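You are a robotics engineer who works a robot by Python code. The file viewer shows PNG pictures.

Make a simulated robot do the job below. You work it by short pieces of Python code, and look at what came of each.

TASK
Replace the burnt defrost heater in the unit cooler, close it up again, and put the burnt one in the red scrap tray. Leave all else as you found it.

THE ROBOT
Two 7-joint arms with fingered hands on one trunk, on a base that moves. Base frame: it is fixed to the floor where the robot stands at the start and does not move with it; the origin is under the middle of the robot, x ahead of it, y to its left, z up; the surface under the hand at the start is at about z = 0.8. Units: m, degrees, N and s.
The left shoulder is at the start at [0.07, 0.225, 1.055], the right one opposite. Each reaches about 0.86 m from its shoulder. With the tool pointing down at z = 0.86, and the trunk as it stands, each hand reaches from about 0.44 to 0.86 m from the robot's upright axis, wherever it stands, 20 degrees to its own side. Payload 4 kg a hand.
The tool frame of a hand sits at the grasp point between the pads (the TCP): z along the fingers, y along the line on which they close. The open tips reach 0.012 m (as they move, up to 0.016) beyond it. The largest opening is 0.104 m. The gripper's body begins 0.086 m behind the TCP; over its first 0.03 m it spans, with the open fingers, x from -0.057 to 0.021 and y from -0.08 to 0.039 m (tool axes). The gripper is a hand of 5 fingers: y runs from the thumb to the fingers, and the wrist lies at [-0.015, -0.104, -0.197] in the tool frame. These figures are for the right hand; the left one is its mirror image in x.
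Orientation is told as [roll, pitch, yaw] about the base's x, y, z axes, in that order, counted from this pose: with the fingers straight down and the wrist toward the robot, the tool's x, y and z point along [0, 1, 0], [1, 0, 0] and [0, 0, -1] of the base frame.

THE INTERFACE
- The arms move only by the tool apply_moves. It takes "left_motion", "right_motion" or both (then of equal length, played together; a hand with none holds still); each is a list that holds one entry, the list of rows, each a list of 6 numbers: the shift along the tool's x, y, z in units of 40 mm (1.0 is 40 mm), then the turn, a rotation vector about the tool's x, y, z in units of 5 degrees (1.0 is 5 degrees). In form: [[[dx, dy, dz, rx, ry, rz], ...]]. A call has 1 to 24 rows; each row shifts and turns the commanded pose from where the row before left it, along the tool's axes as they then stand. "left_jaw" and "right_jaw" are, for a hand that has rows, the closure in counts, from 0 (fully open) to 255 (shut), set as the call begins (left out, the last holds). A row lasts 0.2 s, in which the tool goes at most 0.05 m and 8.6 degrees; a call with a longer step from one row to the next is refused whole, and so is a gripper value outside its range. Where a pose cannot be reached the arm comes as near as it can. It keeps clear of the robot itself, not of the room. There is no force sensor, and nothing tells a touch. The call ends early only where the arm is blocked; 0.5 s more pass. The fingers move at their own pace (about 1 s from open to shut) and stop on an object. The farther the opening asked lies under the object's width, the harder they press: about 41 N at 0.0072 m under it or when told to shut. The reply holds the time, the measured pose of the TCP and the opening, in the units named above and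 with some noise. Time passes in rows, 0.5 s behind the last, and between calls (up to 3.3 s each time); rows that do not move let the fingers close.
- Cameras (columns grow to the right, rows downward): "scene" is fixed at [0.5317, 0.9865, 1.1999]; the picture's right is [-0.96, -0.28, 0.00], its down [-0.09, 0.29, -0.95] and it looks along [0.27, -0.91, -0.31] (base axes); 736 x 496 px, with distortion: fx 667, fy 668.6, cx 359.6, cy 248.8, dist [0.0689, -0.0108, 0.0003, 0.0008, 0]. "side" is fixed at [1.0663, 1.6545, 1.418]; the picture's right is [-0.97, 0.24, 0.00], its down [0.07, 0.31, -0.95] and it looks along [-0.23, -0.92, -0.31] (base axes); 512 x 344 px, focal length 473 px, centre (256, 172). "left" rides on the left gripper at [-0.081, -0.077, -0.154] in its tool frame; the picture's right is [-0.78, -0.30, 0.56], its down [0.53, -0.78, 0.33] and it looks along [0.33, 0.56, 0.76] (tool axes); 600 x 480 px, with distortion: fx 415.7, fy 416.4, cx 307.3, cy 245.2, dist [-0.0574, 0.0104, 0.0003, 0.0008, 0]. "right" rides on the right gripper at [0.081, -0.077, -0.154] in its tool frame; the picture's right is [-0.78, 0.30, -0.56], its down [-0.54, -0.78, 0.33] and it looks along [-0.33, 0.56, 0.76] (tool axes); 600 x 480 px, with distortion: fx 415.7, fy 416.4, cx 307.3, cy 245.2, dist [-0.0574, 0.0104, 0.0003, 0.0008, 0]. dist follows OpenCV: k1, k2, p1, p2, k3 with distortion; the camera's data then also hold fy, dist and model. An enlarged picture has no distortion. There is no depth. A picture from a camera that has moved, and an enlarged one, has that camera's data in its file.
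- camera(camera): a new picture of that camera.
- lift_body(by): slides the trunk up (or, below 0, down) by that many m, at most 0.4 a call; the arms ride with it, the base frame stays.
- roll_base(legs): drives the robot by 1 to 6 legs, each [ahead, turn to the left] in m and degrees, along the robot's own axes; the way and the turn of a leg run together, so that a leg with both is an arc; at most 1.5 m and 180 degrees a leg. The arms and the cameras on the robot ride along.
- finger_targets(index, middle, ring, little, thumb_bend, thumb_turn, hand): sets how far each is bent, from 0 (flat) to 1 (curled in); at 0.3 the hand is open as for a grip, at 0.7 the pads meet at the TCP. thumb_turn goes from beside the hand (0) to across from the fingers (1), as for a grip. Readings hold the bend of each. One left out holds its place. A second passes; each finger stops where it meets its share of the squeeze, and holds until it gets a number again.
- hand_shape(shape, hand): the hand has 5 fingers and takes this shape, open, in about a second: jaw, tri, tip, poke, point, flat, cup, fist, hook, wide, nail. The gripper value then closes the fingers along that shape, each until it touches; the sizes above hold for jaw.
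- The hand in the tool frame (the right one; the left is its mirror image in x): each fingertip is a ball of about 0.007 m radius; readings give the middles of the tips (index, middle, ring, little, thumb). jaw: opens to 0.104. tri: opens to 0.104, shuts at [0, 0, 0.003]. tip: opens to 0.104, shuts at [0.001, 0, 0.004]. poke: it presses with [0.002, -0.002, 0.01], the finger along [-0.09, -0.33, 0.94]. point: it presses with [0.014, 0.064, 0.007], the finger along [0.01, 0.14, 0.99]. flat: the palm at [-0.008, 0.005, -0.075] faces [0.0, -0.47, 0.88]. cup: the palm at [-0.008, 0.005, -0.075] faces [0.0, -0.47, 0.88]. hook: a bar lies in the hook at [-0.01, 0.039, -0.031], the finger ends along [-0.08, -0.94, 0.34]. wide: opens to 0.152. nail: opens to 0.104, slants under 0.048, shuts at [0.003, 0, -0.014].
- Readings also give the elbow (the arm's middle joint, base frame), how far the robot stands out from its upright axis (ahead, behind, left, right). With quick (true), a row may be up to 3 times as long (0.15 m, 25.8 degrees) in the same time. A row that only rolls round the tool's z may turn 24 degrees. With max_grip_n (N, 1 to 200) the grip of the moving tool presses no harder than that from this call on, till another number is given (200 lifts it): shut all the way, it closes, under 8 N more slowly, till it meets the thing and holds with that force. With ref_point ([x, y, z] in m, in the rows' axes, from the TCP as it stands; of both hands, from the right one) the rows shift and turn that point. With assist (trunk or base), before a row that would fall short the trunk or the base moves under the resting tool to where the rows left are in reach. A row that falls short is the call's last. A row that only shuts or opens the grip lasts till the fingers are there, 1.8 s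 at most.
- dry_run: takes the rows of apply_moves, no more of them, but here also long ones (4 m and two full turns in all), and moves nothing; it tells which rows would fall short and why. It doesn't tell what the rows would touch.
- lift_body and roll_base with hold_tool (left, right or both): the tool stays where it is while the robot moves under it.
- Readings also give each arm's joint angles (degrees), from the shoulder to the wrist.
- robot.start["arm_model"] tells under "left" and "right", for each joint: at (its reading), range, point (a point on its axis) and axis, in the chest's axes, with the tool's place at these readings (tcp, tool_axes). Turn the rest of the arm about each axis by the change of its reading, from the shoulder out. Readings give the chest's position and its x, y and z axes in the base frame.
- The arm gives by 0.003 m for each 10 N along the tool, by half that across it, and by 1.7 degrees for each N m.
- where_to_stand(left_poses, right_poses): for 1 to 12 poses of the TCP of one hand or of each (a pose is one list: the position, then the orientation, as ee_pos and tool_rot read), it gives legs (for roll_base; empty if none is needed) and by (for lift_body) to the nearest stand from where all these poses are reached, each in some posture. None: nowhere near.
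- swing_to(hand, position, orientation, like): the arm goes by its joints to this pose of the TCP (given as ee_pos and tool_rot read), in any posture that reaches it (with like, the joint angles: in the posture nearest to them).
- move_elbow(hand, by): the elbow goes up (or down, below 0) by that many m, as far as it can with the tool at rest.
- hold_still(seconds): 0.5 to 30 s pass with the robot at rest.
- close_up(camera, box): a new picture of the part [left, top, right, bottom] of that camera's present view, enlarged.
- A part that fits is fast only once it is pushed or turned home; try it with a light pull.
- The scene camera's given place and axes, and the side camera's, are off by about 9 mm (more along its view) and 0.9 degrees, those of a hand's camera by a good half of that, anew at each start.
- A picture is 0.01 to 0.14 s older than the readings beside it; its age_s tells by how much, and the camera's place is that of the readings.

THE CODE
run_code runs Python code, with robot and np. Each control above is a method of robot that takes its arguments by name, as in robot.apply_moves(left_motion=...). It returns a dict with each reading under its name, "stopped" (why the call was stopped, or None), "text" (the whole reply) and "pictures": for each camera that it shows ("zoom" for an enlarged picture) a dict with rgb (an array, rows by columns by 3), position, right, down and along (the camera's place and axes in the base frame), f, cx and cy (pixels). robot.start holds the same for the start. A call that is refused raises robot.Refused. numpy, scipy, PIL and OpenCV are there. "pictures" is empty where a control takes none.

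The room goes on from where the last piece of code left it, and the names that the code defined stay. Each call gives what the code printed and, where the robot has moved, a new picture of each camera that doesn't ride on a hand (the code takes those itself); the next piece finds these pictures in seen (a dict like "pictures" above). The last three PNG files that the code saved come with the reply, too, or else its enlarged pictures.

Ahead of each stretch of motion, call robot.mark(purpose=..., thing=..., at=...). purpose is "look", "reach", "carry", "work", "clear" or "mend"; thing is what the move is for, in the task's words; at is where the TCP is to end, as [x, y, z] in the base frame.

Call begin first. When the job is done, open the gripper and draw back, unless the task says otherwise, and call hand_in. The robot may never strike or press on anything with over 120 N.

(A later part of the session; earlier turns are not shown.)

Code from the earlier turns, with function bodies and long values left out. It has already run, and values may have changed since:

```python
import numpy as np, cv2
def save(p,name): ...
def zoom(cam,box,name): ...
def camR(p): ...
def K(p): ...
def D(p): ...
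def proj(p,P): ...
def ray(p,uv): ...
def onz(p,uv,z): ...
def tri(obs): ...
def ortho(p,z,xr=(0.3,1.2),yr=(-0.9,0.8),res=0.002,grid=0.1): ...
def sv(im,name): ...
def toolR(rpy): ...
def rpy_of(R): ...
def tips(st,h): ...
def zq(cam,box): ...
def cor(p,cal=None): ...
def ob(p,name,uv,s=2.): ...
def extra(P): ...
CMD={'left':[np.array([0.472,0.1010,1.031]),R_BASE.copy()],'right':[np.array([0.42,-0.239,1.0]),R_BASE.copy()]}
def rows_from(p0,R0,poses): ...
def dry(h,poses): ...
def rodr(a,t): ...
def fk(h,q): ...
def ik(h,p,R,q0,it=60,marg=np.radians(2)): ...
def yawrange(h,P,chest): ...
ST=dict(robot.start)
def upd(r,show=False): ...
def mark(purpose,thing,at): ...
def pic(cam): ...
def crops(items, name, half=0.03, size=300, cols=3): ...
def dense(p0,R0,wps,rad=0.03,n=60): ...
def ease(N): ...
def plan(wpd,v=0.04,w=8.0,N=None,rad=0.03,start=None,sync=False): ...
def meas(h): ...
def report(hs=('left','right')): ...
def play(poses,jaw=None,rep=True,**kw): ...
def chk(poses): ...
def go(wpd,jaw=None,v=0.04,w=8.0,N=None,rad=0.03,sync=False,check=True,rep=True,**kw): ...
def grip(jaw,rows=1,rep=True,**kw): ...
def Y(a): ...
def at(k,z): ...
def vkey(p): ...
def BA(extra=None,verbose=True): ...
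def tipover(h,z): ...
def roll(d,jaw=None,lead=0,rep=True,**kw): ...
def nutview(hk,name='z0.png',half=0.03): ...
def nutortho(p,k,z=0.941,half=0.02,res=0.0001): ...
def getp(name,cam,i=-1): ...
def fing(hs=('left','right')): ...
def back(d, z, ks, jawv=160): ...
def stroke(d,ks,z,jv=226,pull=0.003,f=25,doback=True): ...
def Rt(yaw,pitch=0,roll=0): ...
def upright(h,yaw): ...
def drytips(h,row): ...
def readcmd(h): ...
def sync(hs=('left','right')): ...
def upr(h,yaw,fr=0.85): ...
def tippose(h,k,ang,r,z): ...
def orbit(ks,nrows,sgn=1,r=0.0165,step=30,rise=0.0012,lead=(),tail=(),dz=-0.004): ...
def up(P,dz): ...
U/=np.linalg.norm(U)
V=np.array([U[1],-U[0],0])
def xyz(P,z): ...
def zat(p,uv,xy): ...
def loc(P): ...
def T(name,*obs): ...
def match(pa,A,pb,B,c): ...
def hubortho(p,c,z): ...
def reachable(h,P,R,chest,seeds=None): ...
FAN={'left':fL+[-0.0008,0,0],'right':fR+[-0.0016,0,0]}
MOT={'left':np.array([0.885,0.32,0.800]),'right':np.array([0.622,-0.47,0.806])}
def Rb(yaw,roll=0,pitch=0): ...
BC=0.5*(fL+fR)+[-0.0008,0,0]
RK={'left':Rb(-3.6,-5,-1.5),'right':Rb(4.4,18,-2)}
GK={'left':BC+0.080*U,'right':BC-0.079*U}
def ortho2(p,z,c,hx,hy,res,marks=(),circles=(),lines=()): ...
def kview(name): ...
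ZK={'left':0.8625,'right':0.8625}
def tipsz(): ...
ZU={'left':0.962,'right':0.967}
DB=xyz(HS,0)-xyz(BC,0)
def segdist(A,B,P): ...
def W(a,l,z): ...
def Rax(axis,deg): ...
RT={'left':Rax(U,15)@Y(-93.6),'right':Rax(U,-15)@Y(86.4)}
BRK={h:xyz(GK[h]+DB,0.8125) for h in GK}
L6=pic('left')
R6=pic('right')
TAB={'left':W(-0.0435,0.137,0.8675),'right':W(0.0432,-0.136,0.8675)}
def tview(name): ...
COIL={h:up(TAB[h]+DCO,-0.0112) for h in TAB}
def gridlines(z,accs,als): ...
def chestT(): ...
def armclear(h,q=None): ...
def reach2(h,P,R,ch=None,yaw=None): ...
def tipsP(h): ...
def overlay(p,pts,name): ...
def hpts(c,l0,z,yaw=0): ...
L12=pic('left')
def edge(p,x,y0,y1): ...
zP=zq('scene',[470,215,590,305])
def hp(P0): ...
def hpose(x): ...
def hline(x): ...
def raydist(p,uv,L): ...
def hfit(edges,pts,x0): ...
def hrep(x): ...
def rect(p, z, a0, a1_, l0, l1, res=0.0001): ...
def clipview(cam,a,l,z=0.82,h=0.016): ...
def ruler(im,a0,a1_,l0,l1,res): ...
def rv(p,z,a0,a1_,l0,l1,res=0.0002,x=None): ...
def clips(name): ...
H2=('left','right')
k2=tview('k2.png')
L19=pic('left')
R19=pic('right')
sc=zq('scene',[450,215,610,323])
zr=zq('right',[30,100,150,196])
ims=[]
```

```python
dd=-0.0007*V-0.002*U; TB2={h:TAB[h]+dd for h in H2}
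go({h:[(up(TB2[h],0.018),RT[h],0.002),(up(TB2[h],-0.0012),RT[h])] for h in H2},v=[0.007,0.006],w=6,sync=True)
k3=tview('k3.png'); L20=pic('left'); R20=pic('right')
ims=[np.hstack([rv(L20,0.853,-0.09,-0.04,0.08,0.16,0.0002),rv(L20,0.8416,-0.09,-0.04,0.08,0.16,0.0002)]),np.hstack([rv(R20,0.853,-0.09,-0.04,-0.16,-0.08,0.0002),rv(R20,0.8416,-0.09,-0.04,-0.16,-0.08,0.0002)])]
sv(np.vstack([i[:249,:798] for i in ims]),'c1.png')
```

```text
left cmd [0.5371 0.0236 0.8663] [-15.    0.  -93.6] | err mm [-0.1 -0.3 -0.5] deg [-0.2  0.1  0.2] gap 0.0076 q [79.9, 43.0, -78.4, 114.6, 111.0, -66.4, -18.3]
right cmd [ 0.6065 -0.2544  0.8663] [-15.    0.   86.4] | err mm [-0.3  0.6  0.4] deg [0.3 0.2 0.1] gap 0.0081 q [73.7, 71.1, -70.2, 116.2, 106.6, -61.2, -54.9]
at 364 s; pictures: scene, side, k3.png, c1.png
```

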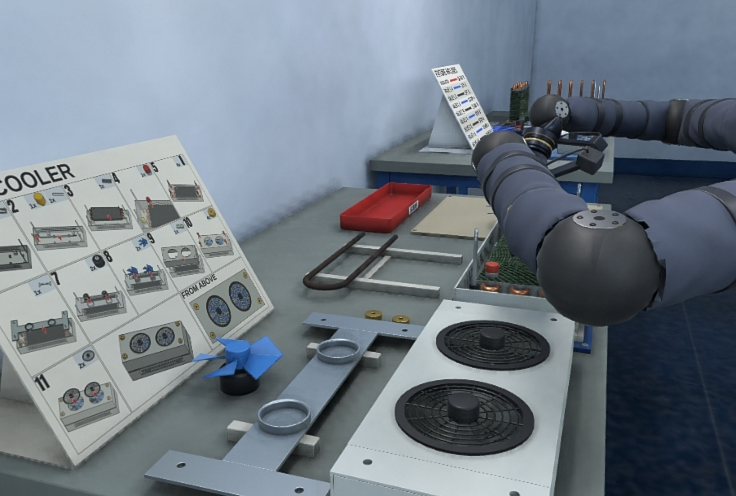

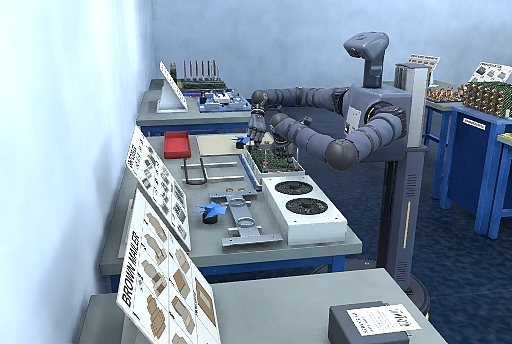

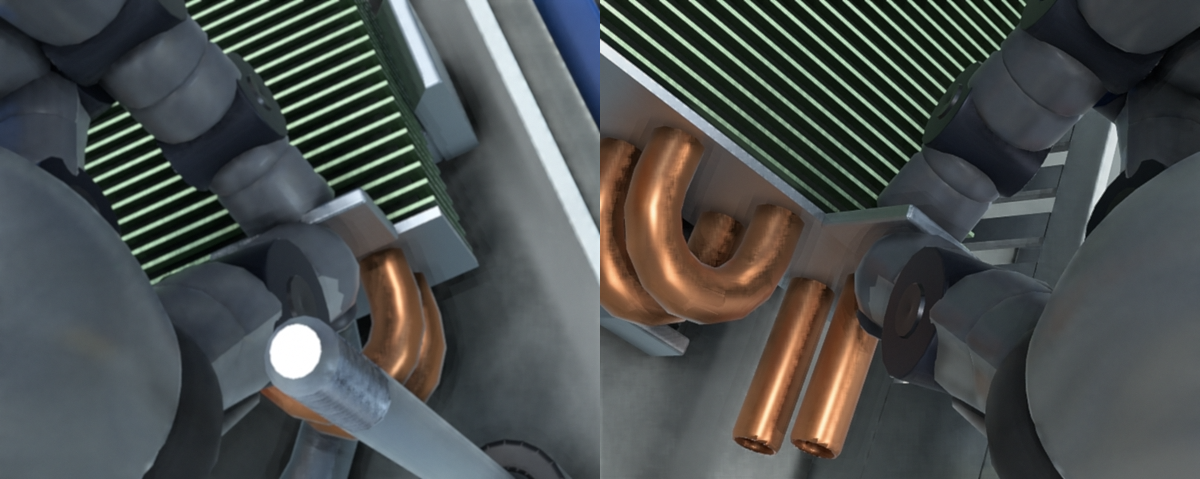

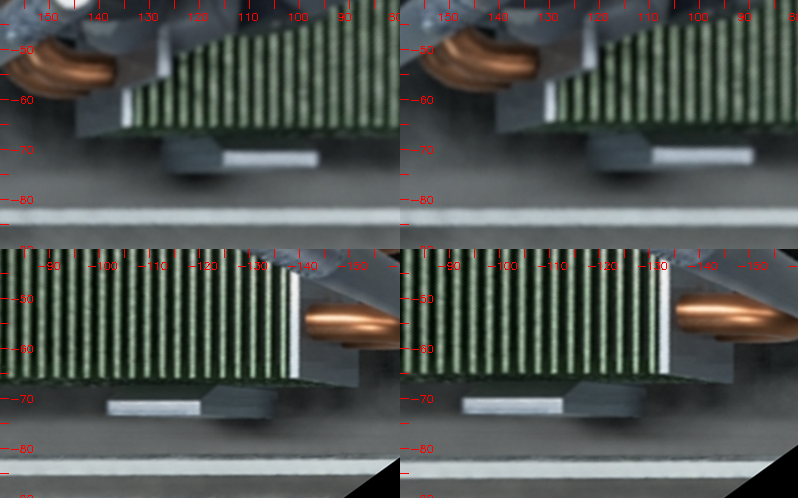

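```python
print('GK',{h:loc(xyz(GK[h],0)) for h in H2},'BRK',{h:loc(BRK[h]) for h in H2},'BC',loc(xyz(BC,0)),'DB',DB, ZK, ZU)
for h in H2: print(h,rpy_of(RK[h]))
wp={h:[(xyz(CMD[h][0],0.985),RT[h],0.04),(xyz(BRK[h],0.985 if h=='right' else 0.95),RK[h],0.05),(up(BRK[h],0.07),RK[h]),(BRK[h],RK[h])] for h in H2}
ps=plan(wp,v=0.04,w=8,sync=True); print(len(ps['left']),chk(ps))
def simarm(h,poses):
    ch,A_=chestT(); q=np.radians(ST[h+'_joint angles']); out=[]
    for p,R in poses:
        q,e=ik(h,A_.T@(p-ch),A_.T@R,q,60,np.radians(3)); a=armclear(h,q); out.append((round(e*1000,1),min(a[4].values())))
    return out,a
for h in H2:
    o,a=simarm(h,ps[h]); print(h,[(float(e),float(c)) for e,c in o[::2]],a)
```

```text
GK {'left': array([-0.0006,  0.0758,  0.    ]), 'right': array([-0.0006, -0.0792,  0.    ])} BRK {'left': array([0.1916, 0.5301, 0.8125]), 'right': array([0.1916, 0.3751, 0.8125])} BC [-0.0011 -0.0003  0.    ] DB [0.2204 0.4414 0.    ] {'left': 0.8625, 'right': 0.8625} {'left': 0.962, 'right': 0.967}
left [-5.0017 -1.4943 -3.4692]
right [18.0103 -1.9021  3.7817]
DRY: 22 ["right hand would fall short: row 17, 18 (row 17: the arm would meet the robot's body; short by 0.003 m and 1.0 degrees; no clear posture reaches the last pose from here; it does with the base 0.2 m ahead and 0.0 to the left and the trunk moved by 0.15; it does with the tool turned by [30.0, 2.0, 1.0] degrees about the base axes; with assist the robot looks for a place from which the rows are in reach)"]
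22 False
left [(0.0, 0.142), (0.0, 0.207), (0.0, 0.254), (0.0, 0.284), (0.0, 0.317), (0.0, 0.339), (0.0, 0.339), (0.0, 0.339), (0.0, 0.339), (0.0, 0.339), (0.0, 0.339)] ('elbow', array([0.3895, 0.5152, 1.0326]), 'wrist', array([0.6901, 0.4418, 1.005 ]), {'FL': np.float64(0.39), 'NL': np.float64(0.339), 'FR': np.float64(0.65), 'NR': np.float64(0.582)})
right [(0.0, 0.155), (0.0, 0.21), (0.0, 0.212), (0.0, 0.189), (0.0, 0.174), (0.0, 0.155), (0.0, 0.15), (0.0, 0.173), (3.1, 0.197), (18.1, 0.123), (26.6, 0.058)] ('elbow', array([ 0.5185, -0.1161,  0.9887]), 'wrist', array([0.6897, 0.1431, 0.9895]), {'FL': np.float64(0.046), 'NL': np.float64(0.107), 'FR': np.float64(0.212), 'NR': np.float64(0.167)})
at 364 s; pictures: scene, side
```

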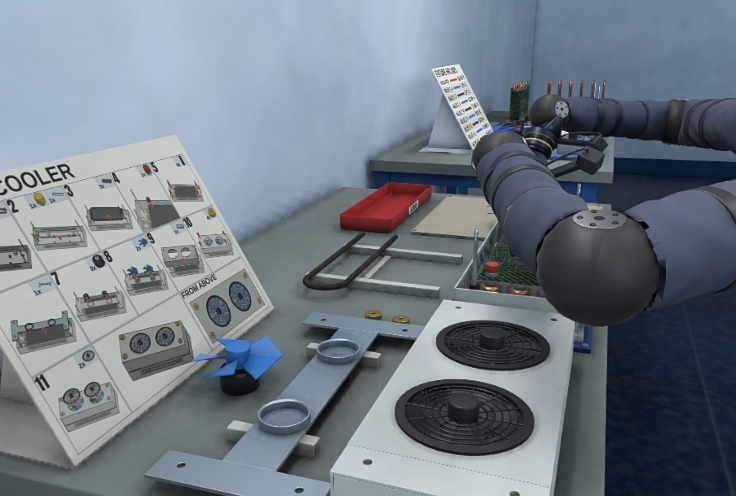

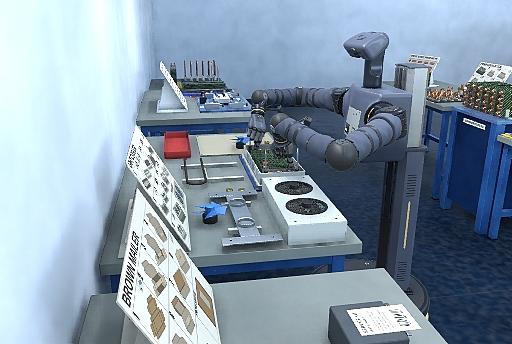

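```python
seat={h:xyz(GK[h],0.866) for h in H2}
tests={'Rrest':('right',BRK['right'],RK['right']),'Rrest+':('right',xyz(BRK['right'],0.90),RK['right']),'Rseat':('right',seat['right'],RK['right']),'Rseat+':('right',xyz(seat['right'],0.967),RK['right']),
'Lrest':('left',BRK['left'],RK['left']),'Lseat':('left',seat['left'],RK['left']),'Lseat+':('left',xyz(seat['left'],0.967),RK['left']),
'Lmot':('left',up(MOT['left'],0.0535),Y(-30)),'Rmot':('right',up(MOT['right'],0.0535),Y(55)),'Lfan':('left',xyz(FAN['left'],0.919),Y(-75)),'Rfan':('right',xyz(FAN['right'],0.919),Y(69))}
for ch,yw in (((0.1456,0.001,1.055),0),((0.158,0.0007,1.055),-3.5),((0.135,0,1.055),4),((0.13,0,1.055),8),((0.1456,0.001,1.10),0),((0.14,0,1.10),4)):
    print(ch,yw,{k:float(reach2(h,P,R,ch,yw)) for k,(h,P,R) in tests.items()})
def P6(P,R): return [float(v) for v in list(P)+list(rpy_of(R))]
print(robot.where_to_stand(left_poses=[P6(P,R) for k,(h,P,R) in tests.items() if h=='left'],right_poses=[P6(P,R) for k,(h,P,R) in tests.items() if h=='right'])['text'])
sv(rv(L12,0.8188,0.10,0.29,0.25,0.65,0.0004),'c1.png')
```

```text
(0.1456, 0.001, 1.055) 0 {'Rrest': 0.1, 'Rrest+': 0.0, 'Rseat': 0.1, 'Rseat+': 0.0, 'Lrest': 0.0, 'Lseat': 0.1, 'Lseat+': 0.1, 'Lmot': 0.0, 'Rmot': 0.2, 'Lfan': 0.0, 'Rfan': 0.0}
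(0.158, 0.0007, 1.055) -3.5 {'Rrest': 28.2, 'Rrest+': 16.7, 'Rseat': 0.0, 'Rseat+': 0.0, 'Lrest': 0.0, 'Lseat': 0.0, 'Lseat+': 0.1, 'Lmot': 0.0, 'Rmot': 0.1, 'Lfan': 0.0, 'Rfan': 0.0}
(0.135, 0, 1.055) 4 {'Rrest': 0.0, 'Rrest+': 0.0, 'Rseat': 2.7, 'Rseat+': 0.0, 'Lrest': 0.0, 'Lseat': 0.1, 'Lseat+': 0.0, 'Lmot': 0.1, 'Rmot': 0.0, 'Lfan': 0.0, 'Rfan': 0.0}
(0.13, 0, 1.055) 8 {'Rrest': 0.2, 'Rrest+': 0.1, 'Rseat': 8.4, 'Rseat+': 0.0, 'Lrest': 0.2, 'Lseat': 0.0, 'Lseat+': 0.0, 'Lmot': 8.1, 'Rmot': 0.0, 'Lfan': 0.0, 'Rfan': 0.0}
(0.1456, 0.001, 1.1) 0 {'Rrest': 1.4, 'Rrest+': 0.0, 'Rseat': 0.1, 'Rseat+': 0.0, 'Lrest': 0.0, 'Lseat': 0.1, 'Lseat+': 0.1, 'Lmot': 0.0, 'Rmot': 0.2, 'Lfan': 0.0, 'Rfan': 0.0}
(0.14, 0, 1.1) 4 {'Rrest': 0.0, 'Rrest+': 0.0, 'Rseat': 2.1, 'Rseat+': 3.1, 'Lrest': 0.0, 'Lseat': 0.1, 'Lseat+': 0.0, 'Lmot': 0.0, 'Rmot': 0.0, 'Lfan': 0.0, 'Rfan': 0.0}
legs: [[0.0, 63.4], [0.1677, 0.0], [0.0, -63.4]]
by: -0.1
at 364 s; pictures: scene, side, c1.png
```

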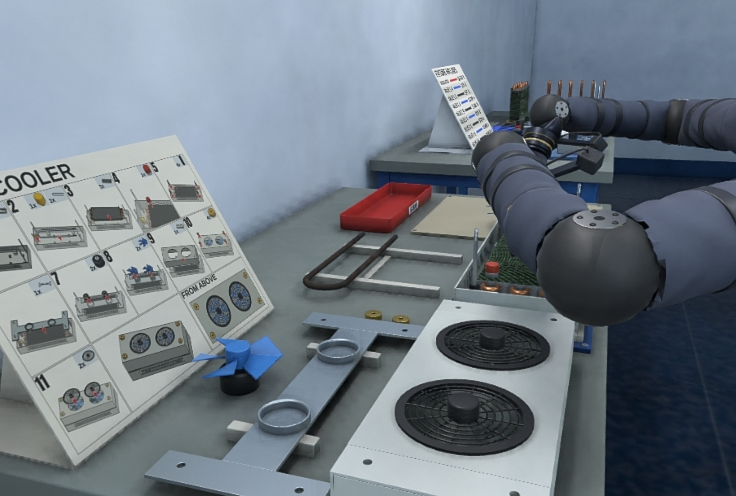

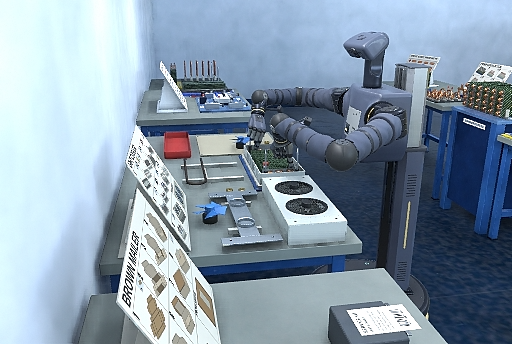

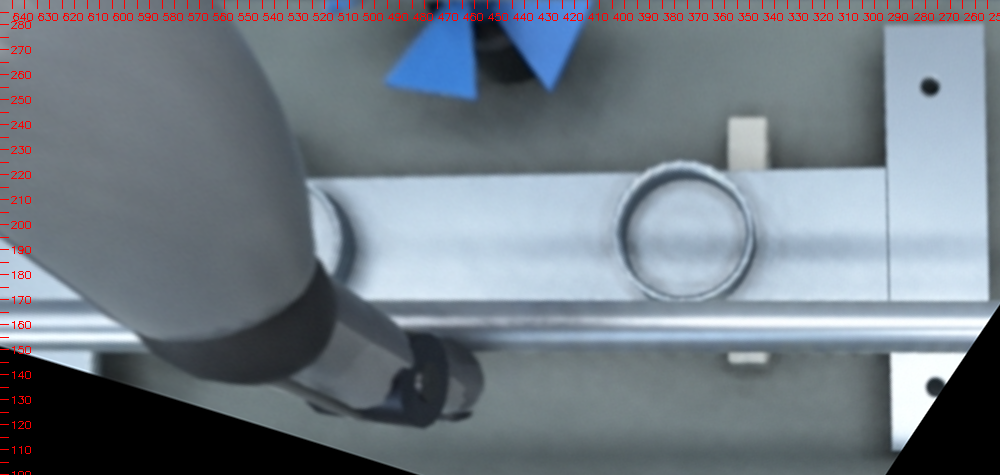

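```python
mark('clear','coil',xyz(CMD['left'][0],0.975))
grip({h:203 for h in H2},rows=2,rep=False)
go({h:[(xyz(CMD[h][0],0.975),RT[h])] for h in H2},v=0.03,w=8,sync=True)
L21=pic('left'); R21=pic('right')
ims=[np.hstack([rv(L21,0.853,-0.09,-0.04,0.08,0.16,0.0002),rv(L21,0.8416,-0.09,-0.04,0.08,0.16,0.0002)]),np.hstack([rv(R21,0.853,-0.09,-0.04,-0.16,-0.08,0.0002),rv(R21,0.8416,-0.09,-0.04,-0.16,-0.08,0.0002)])]
sv(np.vstack([i[:249,:798] for i in ims]),'c1.png'); sv(np.hstack([L21['rgb'],R21['rgb']]).astype(np.uint8),'z2.png')
mark('reach','bracket',up(BRK['right'],0.07))
r=upd(robot.roll_base(legs=[[-0.014,4.0]])); sync(); print({k:v for k,v in ST.items() if 'chest' in k})
wp={h:[(xyz(BRK[h],0.975 if h=='right' else 0.95),RK[h],0.05),(up(BRK[h],0.07),RK[h]),(BRK[h],RK[h]),(xyz(BRK[h],0.967),RK[h]),(xyz(GK[h],0.967),RK[h]),(xyz(GK[h],0.865),RK[h])] for h in H2}
ps=plan(wp,v=0.04,w=8,sync=True); print(len(ps['left']),chk(ps))
wp={h:wp[h][:3] for h in H2}; ps=plan(wp,v=0.04,w=8,sync=True)
for h in H2:
    o,a=simarm(h,ps[h]); print(h,[(float(e),float(c)) for e,c in o[::2]],a)
```

```text
left cmd [0.5371 0.0236 0.975 ] [-15.    0.  -93.6] | err mm [0.8 0.2 0.4] deg [-0.2  0.1  0.2] gap 0.0215 q [89.6, 40.5, -70.1, 111.3, 120.5, -76.0, -12.1]
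right cmd [ 0.6065 -0.2544  0.975 ] [-15.    0.   86.4] | err mm [-2.2  0.2  1.3] deg [0.3 0.2 0.2] gap 0.0215 q [84.4, 67.5, -62.0, 112.7, 113.4, -75.6, -47.7]
{'chest position': [0.1443, 0.0004, 1.0572], 'chest axes': [[0.9999, 0.0108, -0.0005], [-0.0108, 0.9999, 0.0005], [0.0005, -0.0005, 1.0]]}
36 True
left [(0.1, 0.246), (0.0, 0.274), (0.0, 0.307), (0.0, 0.339), (0.0, 0.368), (0.0, 0.368), (0.0, 0.367), (0.0, 0.366), (0.0, 0.366), (0.2, 0.366)] ('elbow', array([0.3863, 0.5049, 1.0234]), 'wrist', array([0.6898, 0.4417, 1.005 ]), {'FL': np.float64(0.39), 'NL': np.float64(0.366), 'FR': np.float64(0.673), 'NR': np.float64(0.602)})
right [(0.0, 0.208), (0.0, 0.185), (0.0, 0.166), (0.0, 0.151), (0.0, 0.134), (0.0, 0.146), (0.1, 0.187), (0.0, 0.154), (0.0, 0.094), (0.2, 0.06)] ('elbow', array([ 0.5187, -0.0975,  1.012 ]), 'wrist', array([0.682 , 0.1659, 0.9919]), {'FL': np.float64(0.06), 'NL': np.float64(0.101), 'FR': np.float64(0.233), 'NR': np.float64(0.188)})
at 369 s; pictures: scene, side, c1.png, z2.png
```

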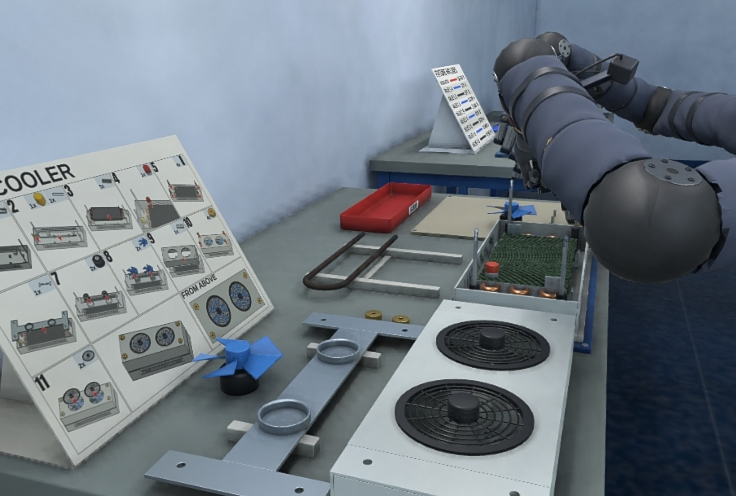

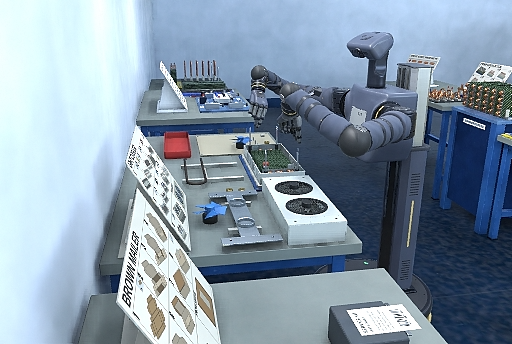

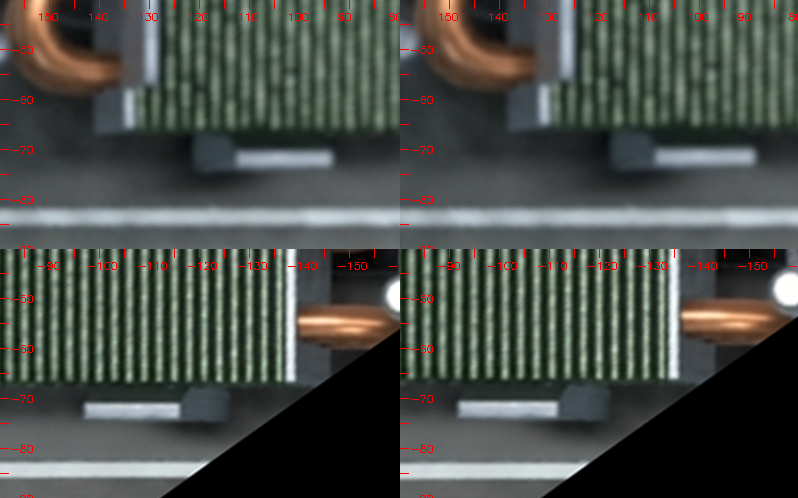

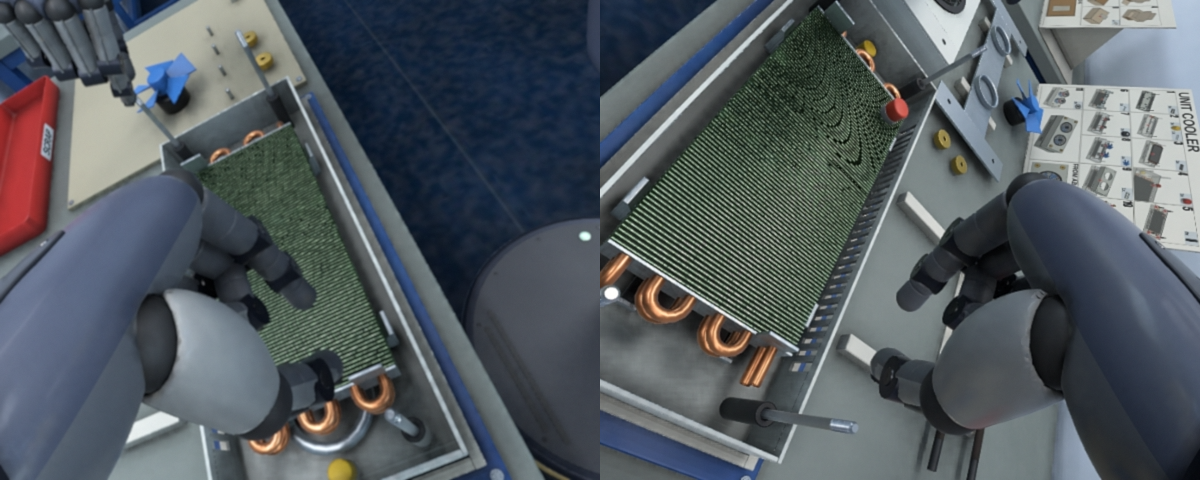

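```python
go({h:[(xyz(BRK[h],0.975 if h=='right' else 0.95),RK[h],0.06),(up(BRK[h],0.06),RK[h])] for h in H2},jaw={h:85 for h in H2},v=0.04,w=8,sync=True,max_grip_n=24)
print(armclear('right')); tipsz()
L22=pic('left'); R22=pic('right'); sv(np.hstack([L22['rgb'],R22['rgb']]).astype(np.uint8),'z2.png')
sv(np.vstack([rv(p,0.8188,0.11,0.28,0.25,0.66,0.0004) for p in (L22,R22)]),'c1.png')
```

```text
left cmd [0.7973 0.403  0.8725] [-5.  -1.5 -3.5] | err mm [-0.7  2.2  0.9] deg [-0.1 -0.1 -0. ] gap 0.0704 q [83.3, 60.8, -78.0, 77.2, 81.5, -56.6, 14.4]
right cmd [0.7875 0.2484 0.8725] [18.  -1.9  3.8] | err mm [ 0.8 -0.6 -1.1] deg [ 0.1 -0.1  0.2] gap 0.0682 q [89.5, -17.7, -90.0, 44.5, 60.4, -57.3, 73.4]
('elbow', array([ 0.5242, -0.1013,  1.0526]), 'wrist', array([0.6835, 0.1653, 1.0511]), {'FL': np.float64(0.11), 'NL': np.float64(0.139), 'FR': np.float64(0.243), 'NR': np.float64(0.199)})
left [[0.233, 0.5317, 0.8697], [0.1479, 0.5326, 0.8692]] [[-0.1, 42.1, 4.9], [8.1, -4.6, -47.2], [0.7, -43.0, 2.9]]
right [[0.2329, 0.3815, 0.8689], [0.1514, 0.3698, 0.8669]] [[0.2, 40.9, 4.2], [-7.4, -4.7, -46.8], [-0.3, -41.4, 3.1]]
at 372 s; pictures: scene, side, z2.png, c1.png
```

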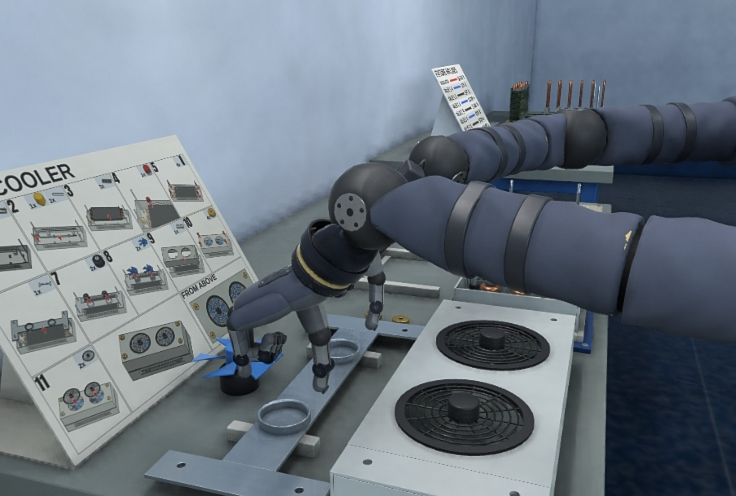

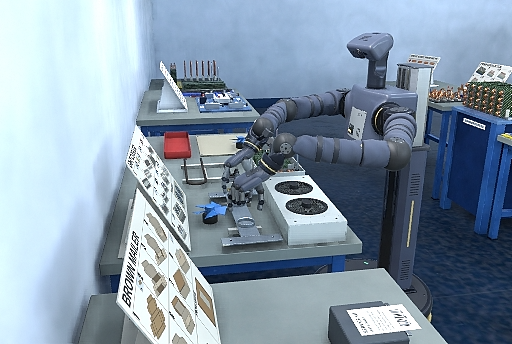

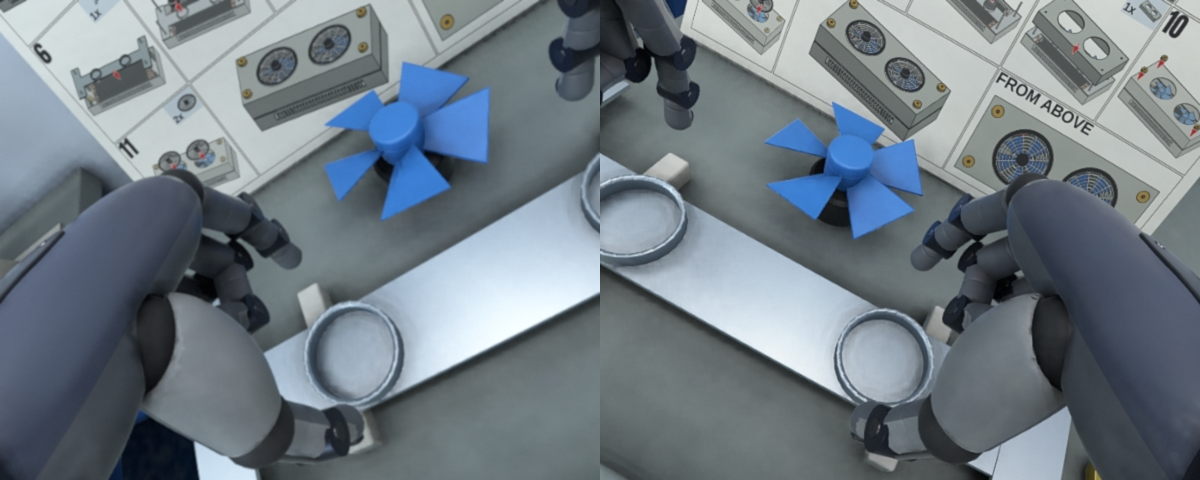

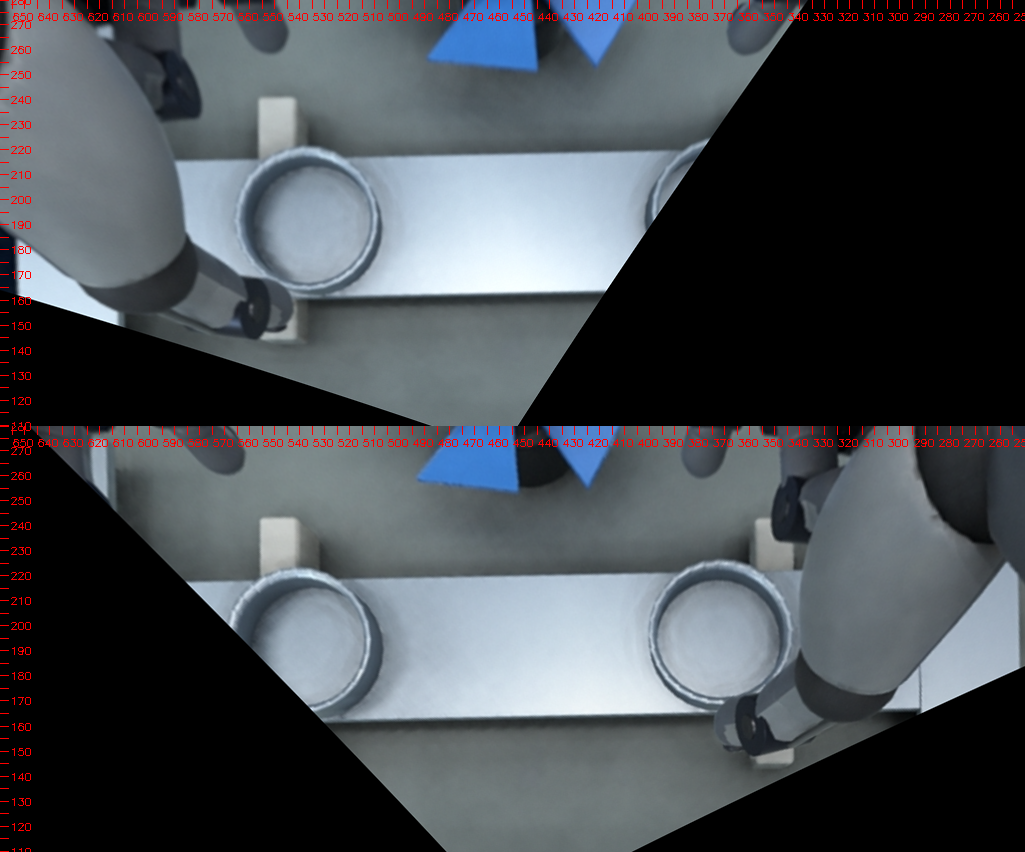

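```python
BG={'left':W(0.1903,0.5285,0.8140),'right':W(0.1935,0.3755,0.8145)}
mark('reach','bracket',BG['right'])
go({h:[(up(BG[h],0.03),RK[h],0.005),(BG[h],RK[h])] for h in H2},jaw={h:92 for h in H2},v=[0.02,0.012],w=6,sync=True,max_grip_n=24)
print(armclear('right')); k=kview('k0.png')
grip({h:136 for h in H2},rows=2,max_grip_n=24); tipsz(); k=kview('k1.png')
sc=zq('scene',[170,290,430,465]); save(sc,'sc.png')
```

```text
left cmd [0.7958 0.4015 0.814 ] [-5.  -1.5 -3.5] | err mm [ 1.3  1.8 -0.4] deg [-0.1 -0.1 -0. ] gap 0.0679 q [76.5, 60.2, -79.2, 76.7, 79.3, -48.9, 15.3]
right cmd [0.7894 0.2486 0.8145] [18.  -1.9  3.8] | err mm [0.6 1.  0.5] deg [-0.1 -0.2  0.2] gap 0.0666 q [83.1, -18.8, -92.5, 41.7, 55.8, -52.4, 74.8]
('elbow', array([ 0.5177, -0.0941,  1.0227]), 'wrist', array([0.6827, 0.1675, 0.9939]), {'FL': np.float64(0.065), 'NL': np.float64(0.104), 'FR': np.float64(0.24), 'NR': np.float64(0.194)})
left cmd [0.7958 0.4015 0.814 ] [-5.  -1.5 -3.5] | err mm [ 1.8  0.3 -0.2] deg [-0.1 -0.1 -0. ] gap 0.0435 q [76.5, 60.3, -79.2, 76.9, 79.2, -48.9, 15.5]
right cmd [0.7894 0.2486 0.8145] [18.  -1.9  3.8] | err mm [0.6 0.8 0.8] deg [ 0.1 -0.1  0.2] gap 0.0471 q [83.2, -18.6, -92.4, 42.0, 55.7, -52.5, 74.9]
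left [[0.2202, 0.5284, 0.8104], [0.1589, 0.5289, 0.8107]] [[-0.1, 28.1, 4.2], [8.7, -3.0, -51.5], [0.3, -33.2, 2.2]]
right [[0.2233, 0.3812, 0.8124], [0.1615, 0.3727, 0.8111]] [[-0.3, 29.5, 4.0], [-9.4, -4.3, -51.0], [-0.2, -32.8, 3.1]]
at 377 s; pictures: scene, side, k0.png, k1.png, sc.png
```

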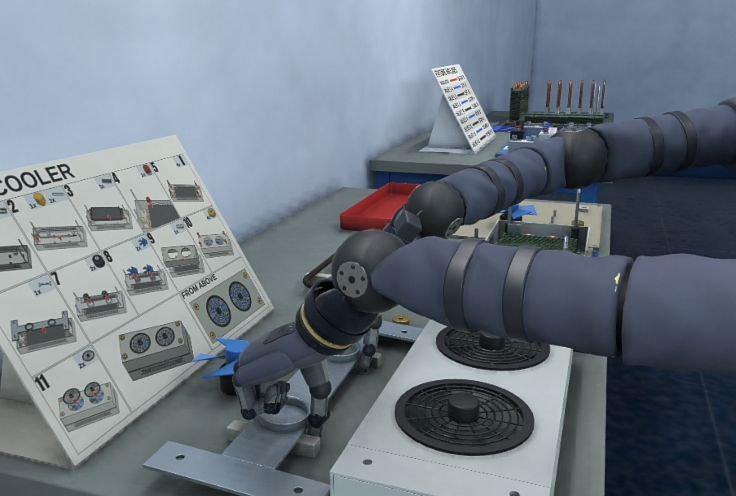

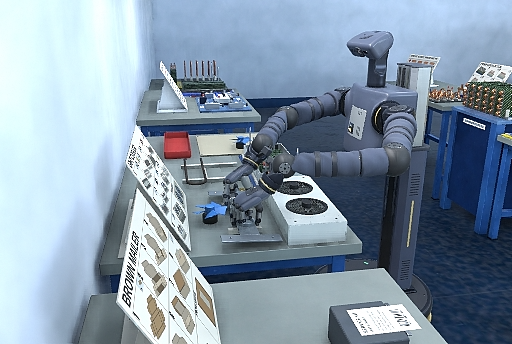

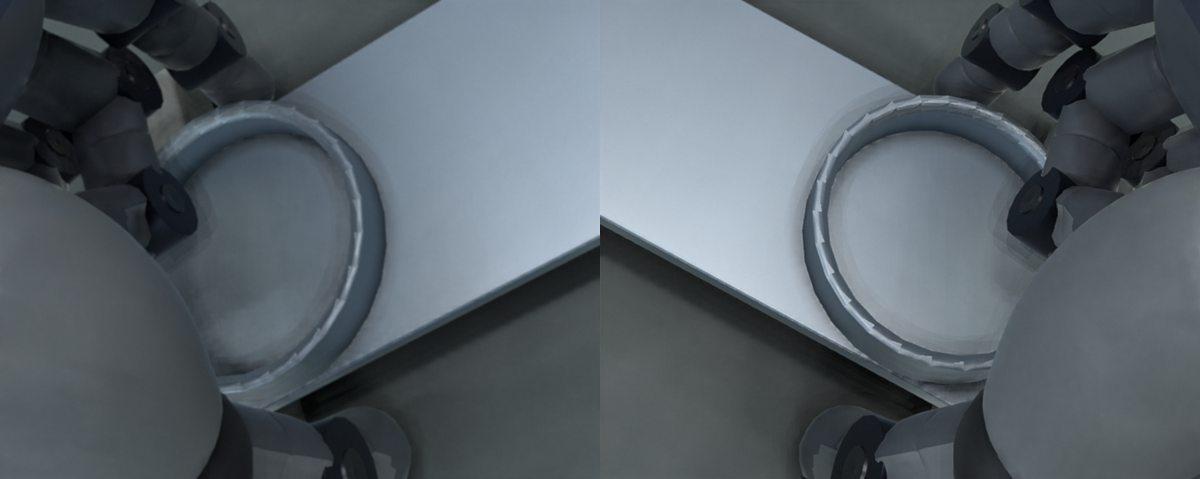

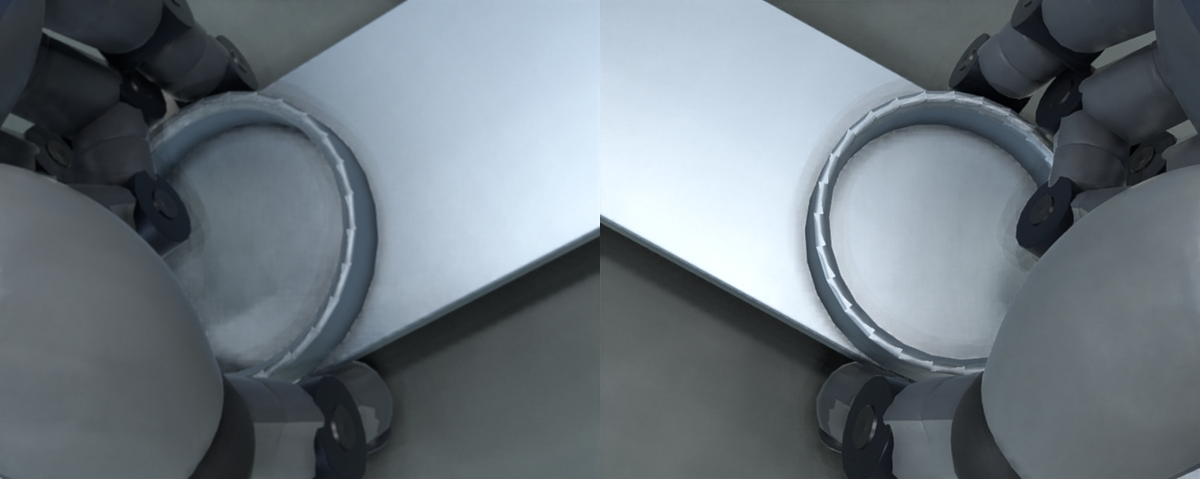

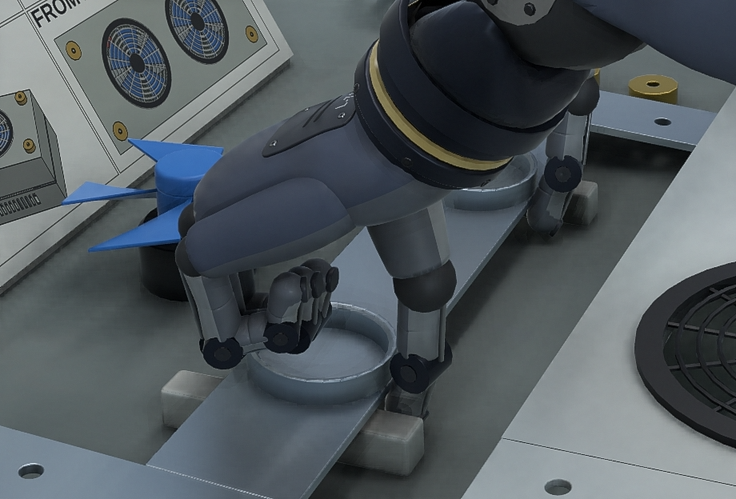

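```python
mark('carry','bracket',xyz(GK['right'],0.866))
go({h:[(up(BG[h],0.04),RK[h])] for h in H2},jaw={h:141 for h in H2},v=0.012,w=6,sync=True,max_grip_n=24); tipsz(); k=kview('k1.png')
scb=zq('scene',[120,255,450,477]); save(scb,'sc.png'); sdb=zq('side',[195,170,315,251]); save(sdb,'sd.png')
```

```text
left cmd [0.7958 0.4015 0.854 ] [-5.  -1.5 -3.5] | err mm [1.3 0.4 0.6] deg [-0.2 -0.2 -0. ] gap 0.0376 q [80.0, 60.6, -77.2, 77.8, 79.9, -54.3, 15.4]
right cmd [0.7894 0.2486 0.8545] [18.  -1.9  3.8] | err mm [-1.3  0.9 -0.9] deg [0.2 0.  0.3] gap 0.0367 q [86.5, -18.0, -89.3, 43.8, 57.4, -56.3, 73.5]
left [[0.2144, 0.529, 0.8514], [0.1639, 0.529, 0.8507]] [[0.4, 22.8, 3.9], [7.3, -3.8, -52.3], [0.4, -27.7, 3.1]]
right [[0.2174, 0.3811, 0.8504], [0.165, 0.3733, 0.85]] [[0.1, 25.6, 4.3], [-9.4, -4.3, -51.0], [-0.2, -27.4, 2.8]]
at 379 s; pictures: scene, side, k1.png, sc.png, sd.png
```

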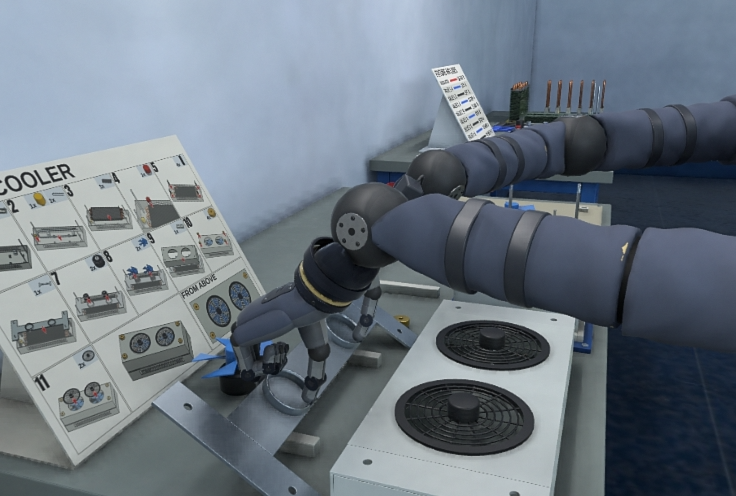

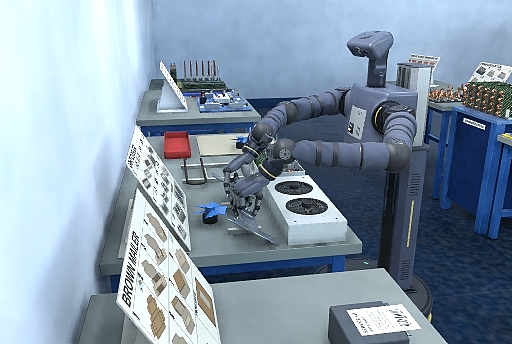

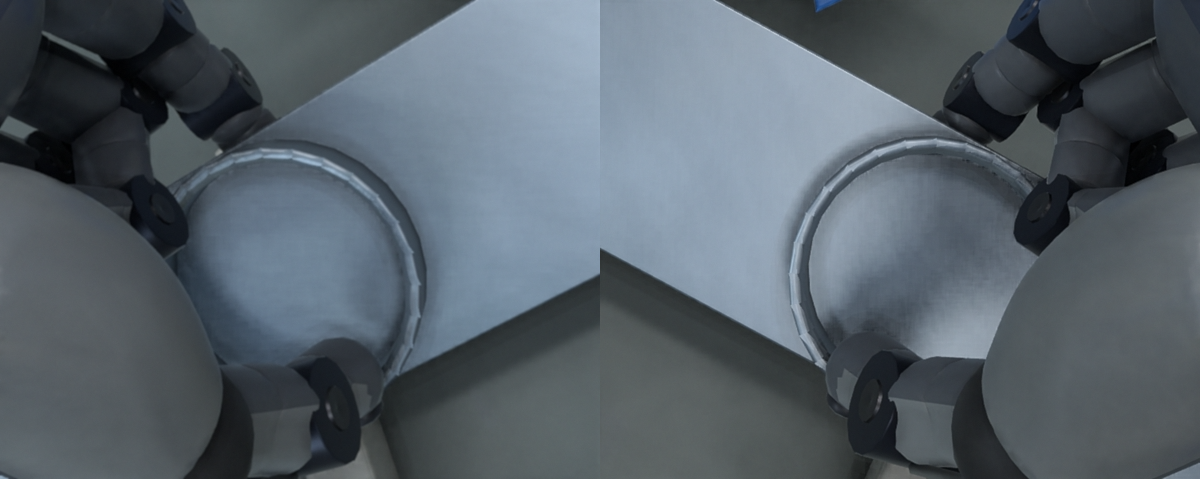

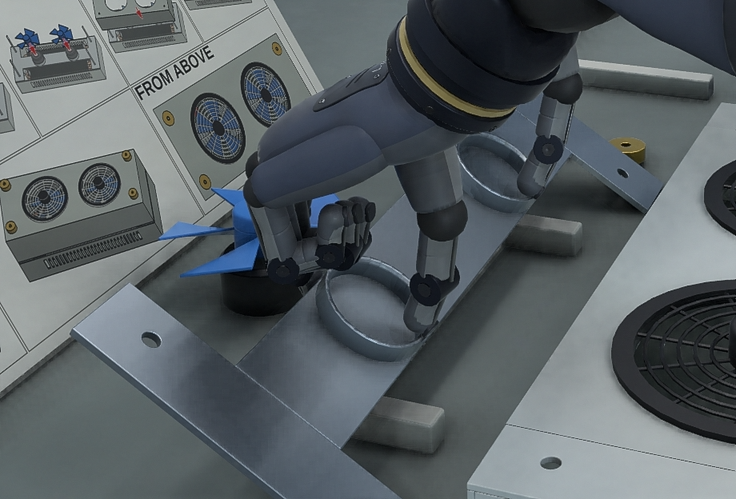

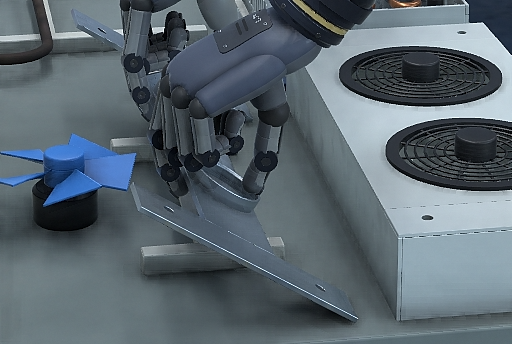

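```python
fing(); 
for n in ('YB','GB','ZB','RB','GB2','GB3'):
    v=globals()[n]
    print(n,{h:(np.round(rpy_of(x),1) if np.ndim(x)==2 else loc(xyz(x,x[2] if len(x)>2 else 0)) if np.ndim(x)==1 else x) for h,x in v.items()} if isinstance(v,dict) else v)
T('left near end',(sdb,(357,320)),(pic('scene'),(330,515)))
print(loc(onz(cor(sdb),(357,321),0.80)[0]), loc(onz(cor(scb),(645,213),0.80)[0]))
T('FL hole',(scb,(150,340)),(sdb,(170,210)))
```

```text
left [0.57, 0.96, 0.98, 0.99, 0.55, 1.0] [[0.4, 22.8, 3.9], [7.3, -3.8, -52.3], [0.4, -27.7, 3.1]]
right [0.56, 0.95, 0.97, 0.98, 0.55, 1.0] [[0.1, 25.6, 4.3], [-9.4, -4.3, -51.0], [-0.2, -27.4, 2.8]]
YB -3.6
GB [ 0.5726 -0.1244  0.9439]
ZB 0.8632
RB [[ 0.0628  0.9976  0.0279]
 [ 0.998  -0.0628 -0.0018]
 [ 0.      0.0279 -0.9996]]
GB2 [ 0.5805 -0.1259  0.9439]
GB3 [ 0.5744 -0.1276  0.9439]
left near end [0.7167 0.491  0.7844] local [0.1057 0.6128 0.7844] [array([-0.8, -1.5]), array([0.2, 1.4])]
[0.1128 0.6458 0.8   ] [0.1231 0.2899 0.8   ]
FL hole [0.846  0.5037 0.8832] local [0.2339 0.6336 0.8832] [array([-0. , -0.9]), array([0.2, 0.5])]
at 379 s; pictures: none, as the robot has not moved
```

```python
mark('mend','bracket',BG['right']+0.007*V)
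for h in H2: upd(robot.finger_targets(thumb_bend=0.40,hand=h))
fing()
B2={h:BG[h]+0.007*V for h in H2}
go({h:[(up(B2[h],0.015),RK[h],0.004),(up(B2[h],-0.0015),RK[h])] for h in H2},v=0.008,w=6,sync=True); tipsz()
k=kview('k1.png'); scb=zq('scene',[120,255,450,477]); save(scb,'sc.png'); sdb=zq('side',[195,170,315,251]); save(sdb,'sd.png')
```

```text
left [0.57, 0.96, 0.98, 0.99, 0.41, 1.0] [[0.4, 22.8, 3.9], [7.3, -3.8, -52.3], [3.4, -47.5, 2.7]]
right [0.55, 0.94, 0.96, 0.98, 0.4, 1.0] [[0.1, 25.6, 4.3], [-8.4, -3.6, -48.5], [-1.6, -47.1, 3.2]]
left cmd [0.8028 0.4011 0.8125] [-5.  -1.5 -3.5] | err mm [-2.1  1.2  1.6] deg [-0.1 -0.2 -0. ] gap 0.0551 q [76.9, 59.1, -79.6, 75.1, 79.7, -48.7, 14.7]
right cmd [0.7964 0.2482 0.813 ] [18.  -1.9  3.8] | err mm [-1.   0.8  1.3] deg [ 0.1  0.  -0.1] gap 0.0561 q [82.2, -20.1, -90.4, 38.3, 55.1, -52.2, 72.5]
left [[0.218, 0.5297, 0.8109], [0.1486, 0.5337, 0.8103]] [[0.4, 22.8, 3.9], [7.3, -3.8, -52.3], [4.4, -46.6, 2.0]]
right [[0.2248, 0.3809, 0.8111], [0.1555, 0.3678, 0.8091]] [[0.1, 25.6, 4.3], [-8.4, -3.6, -48.5], [-3.8, -44.8, 2.7]]
at 384 s; pictures: scene, side, k1.png, sc.png, sd.png
```

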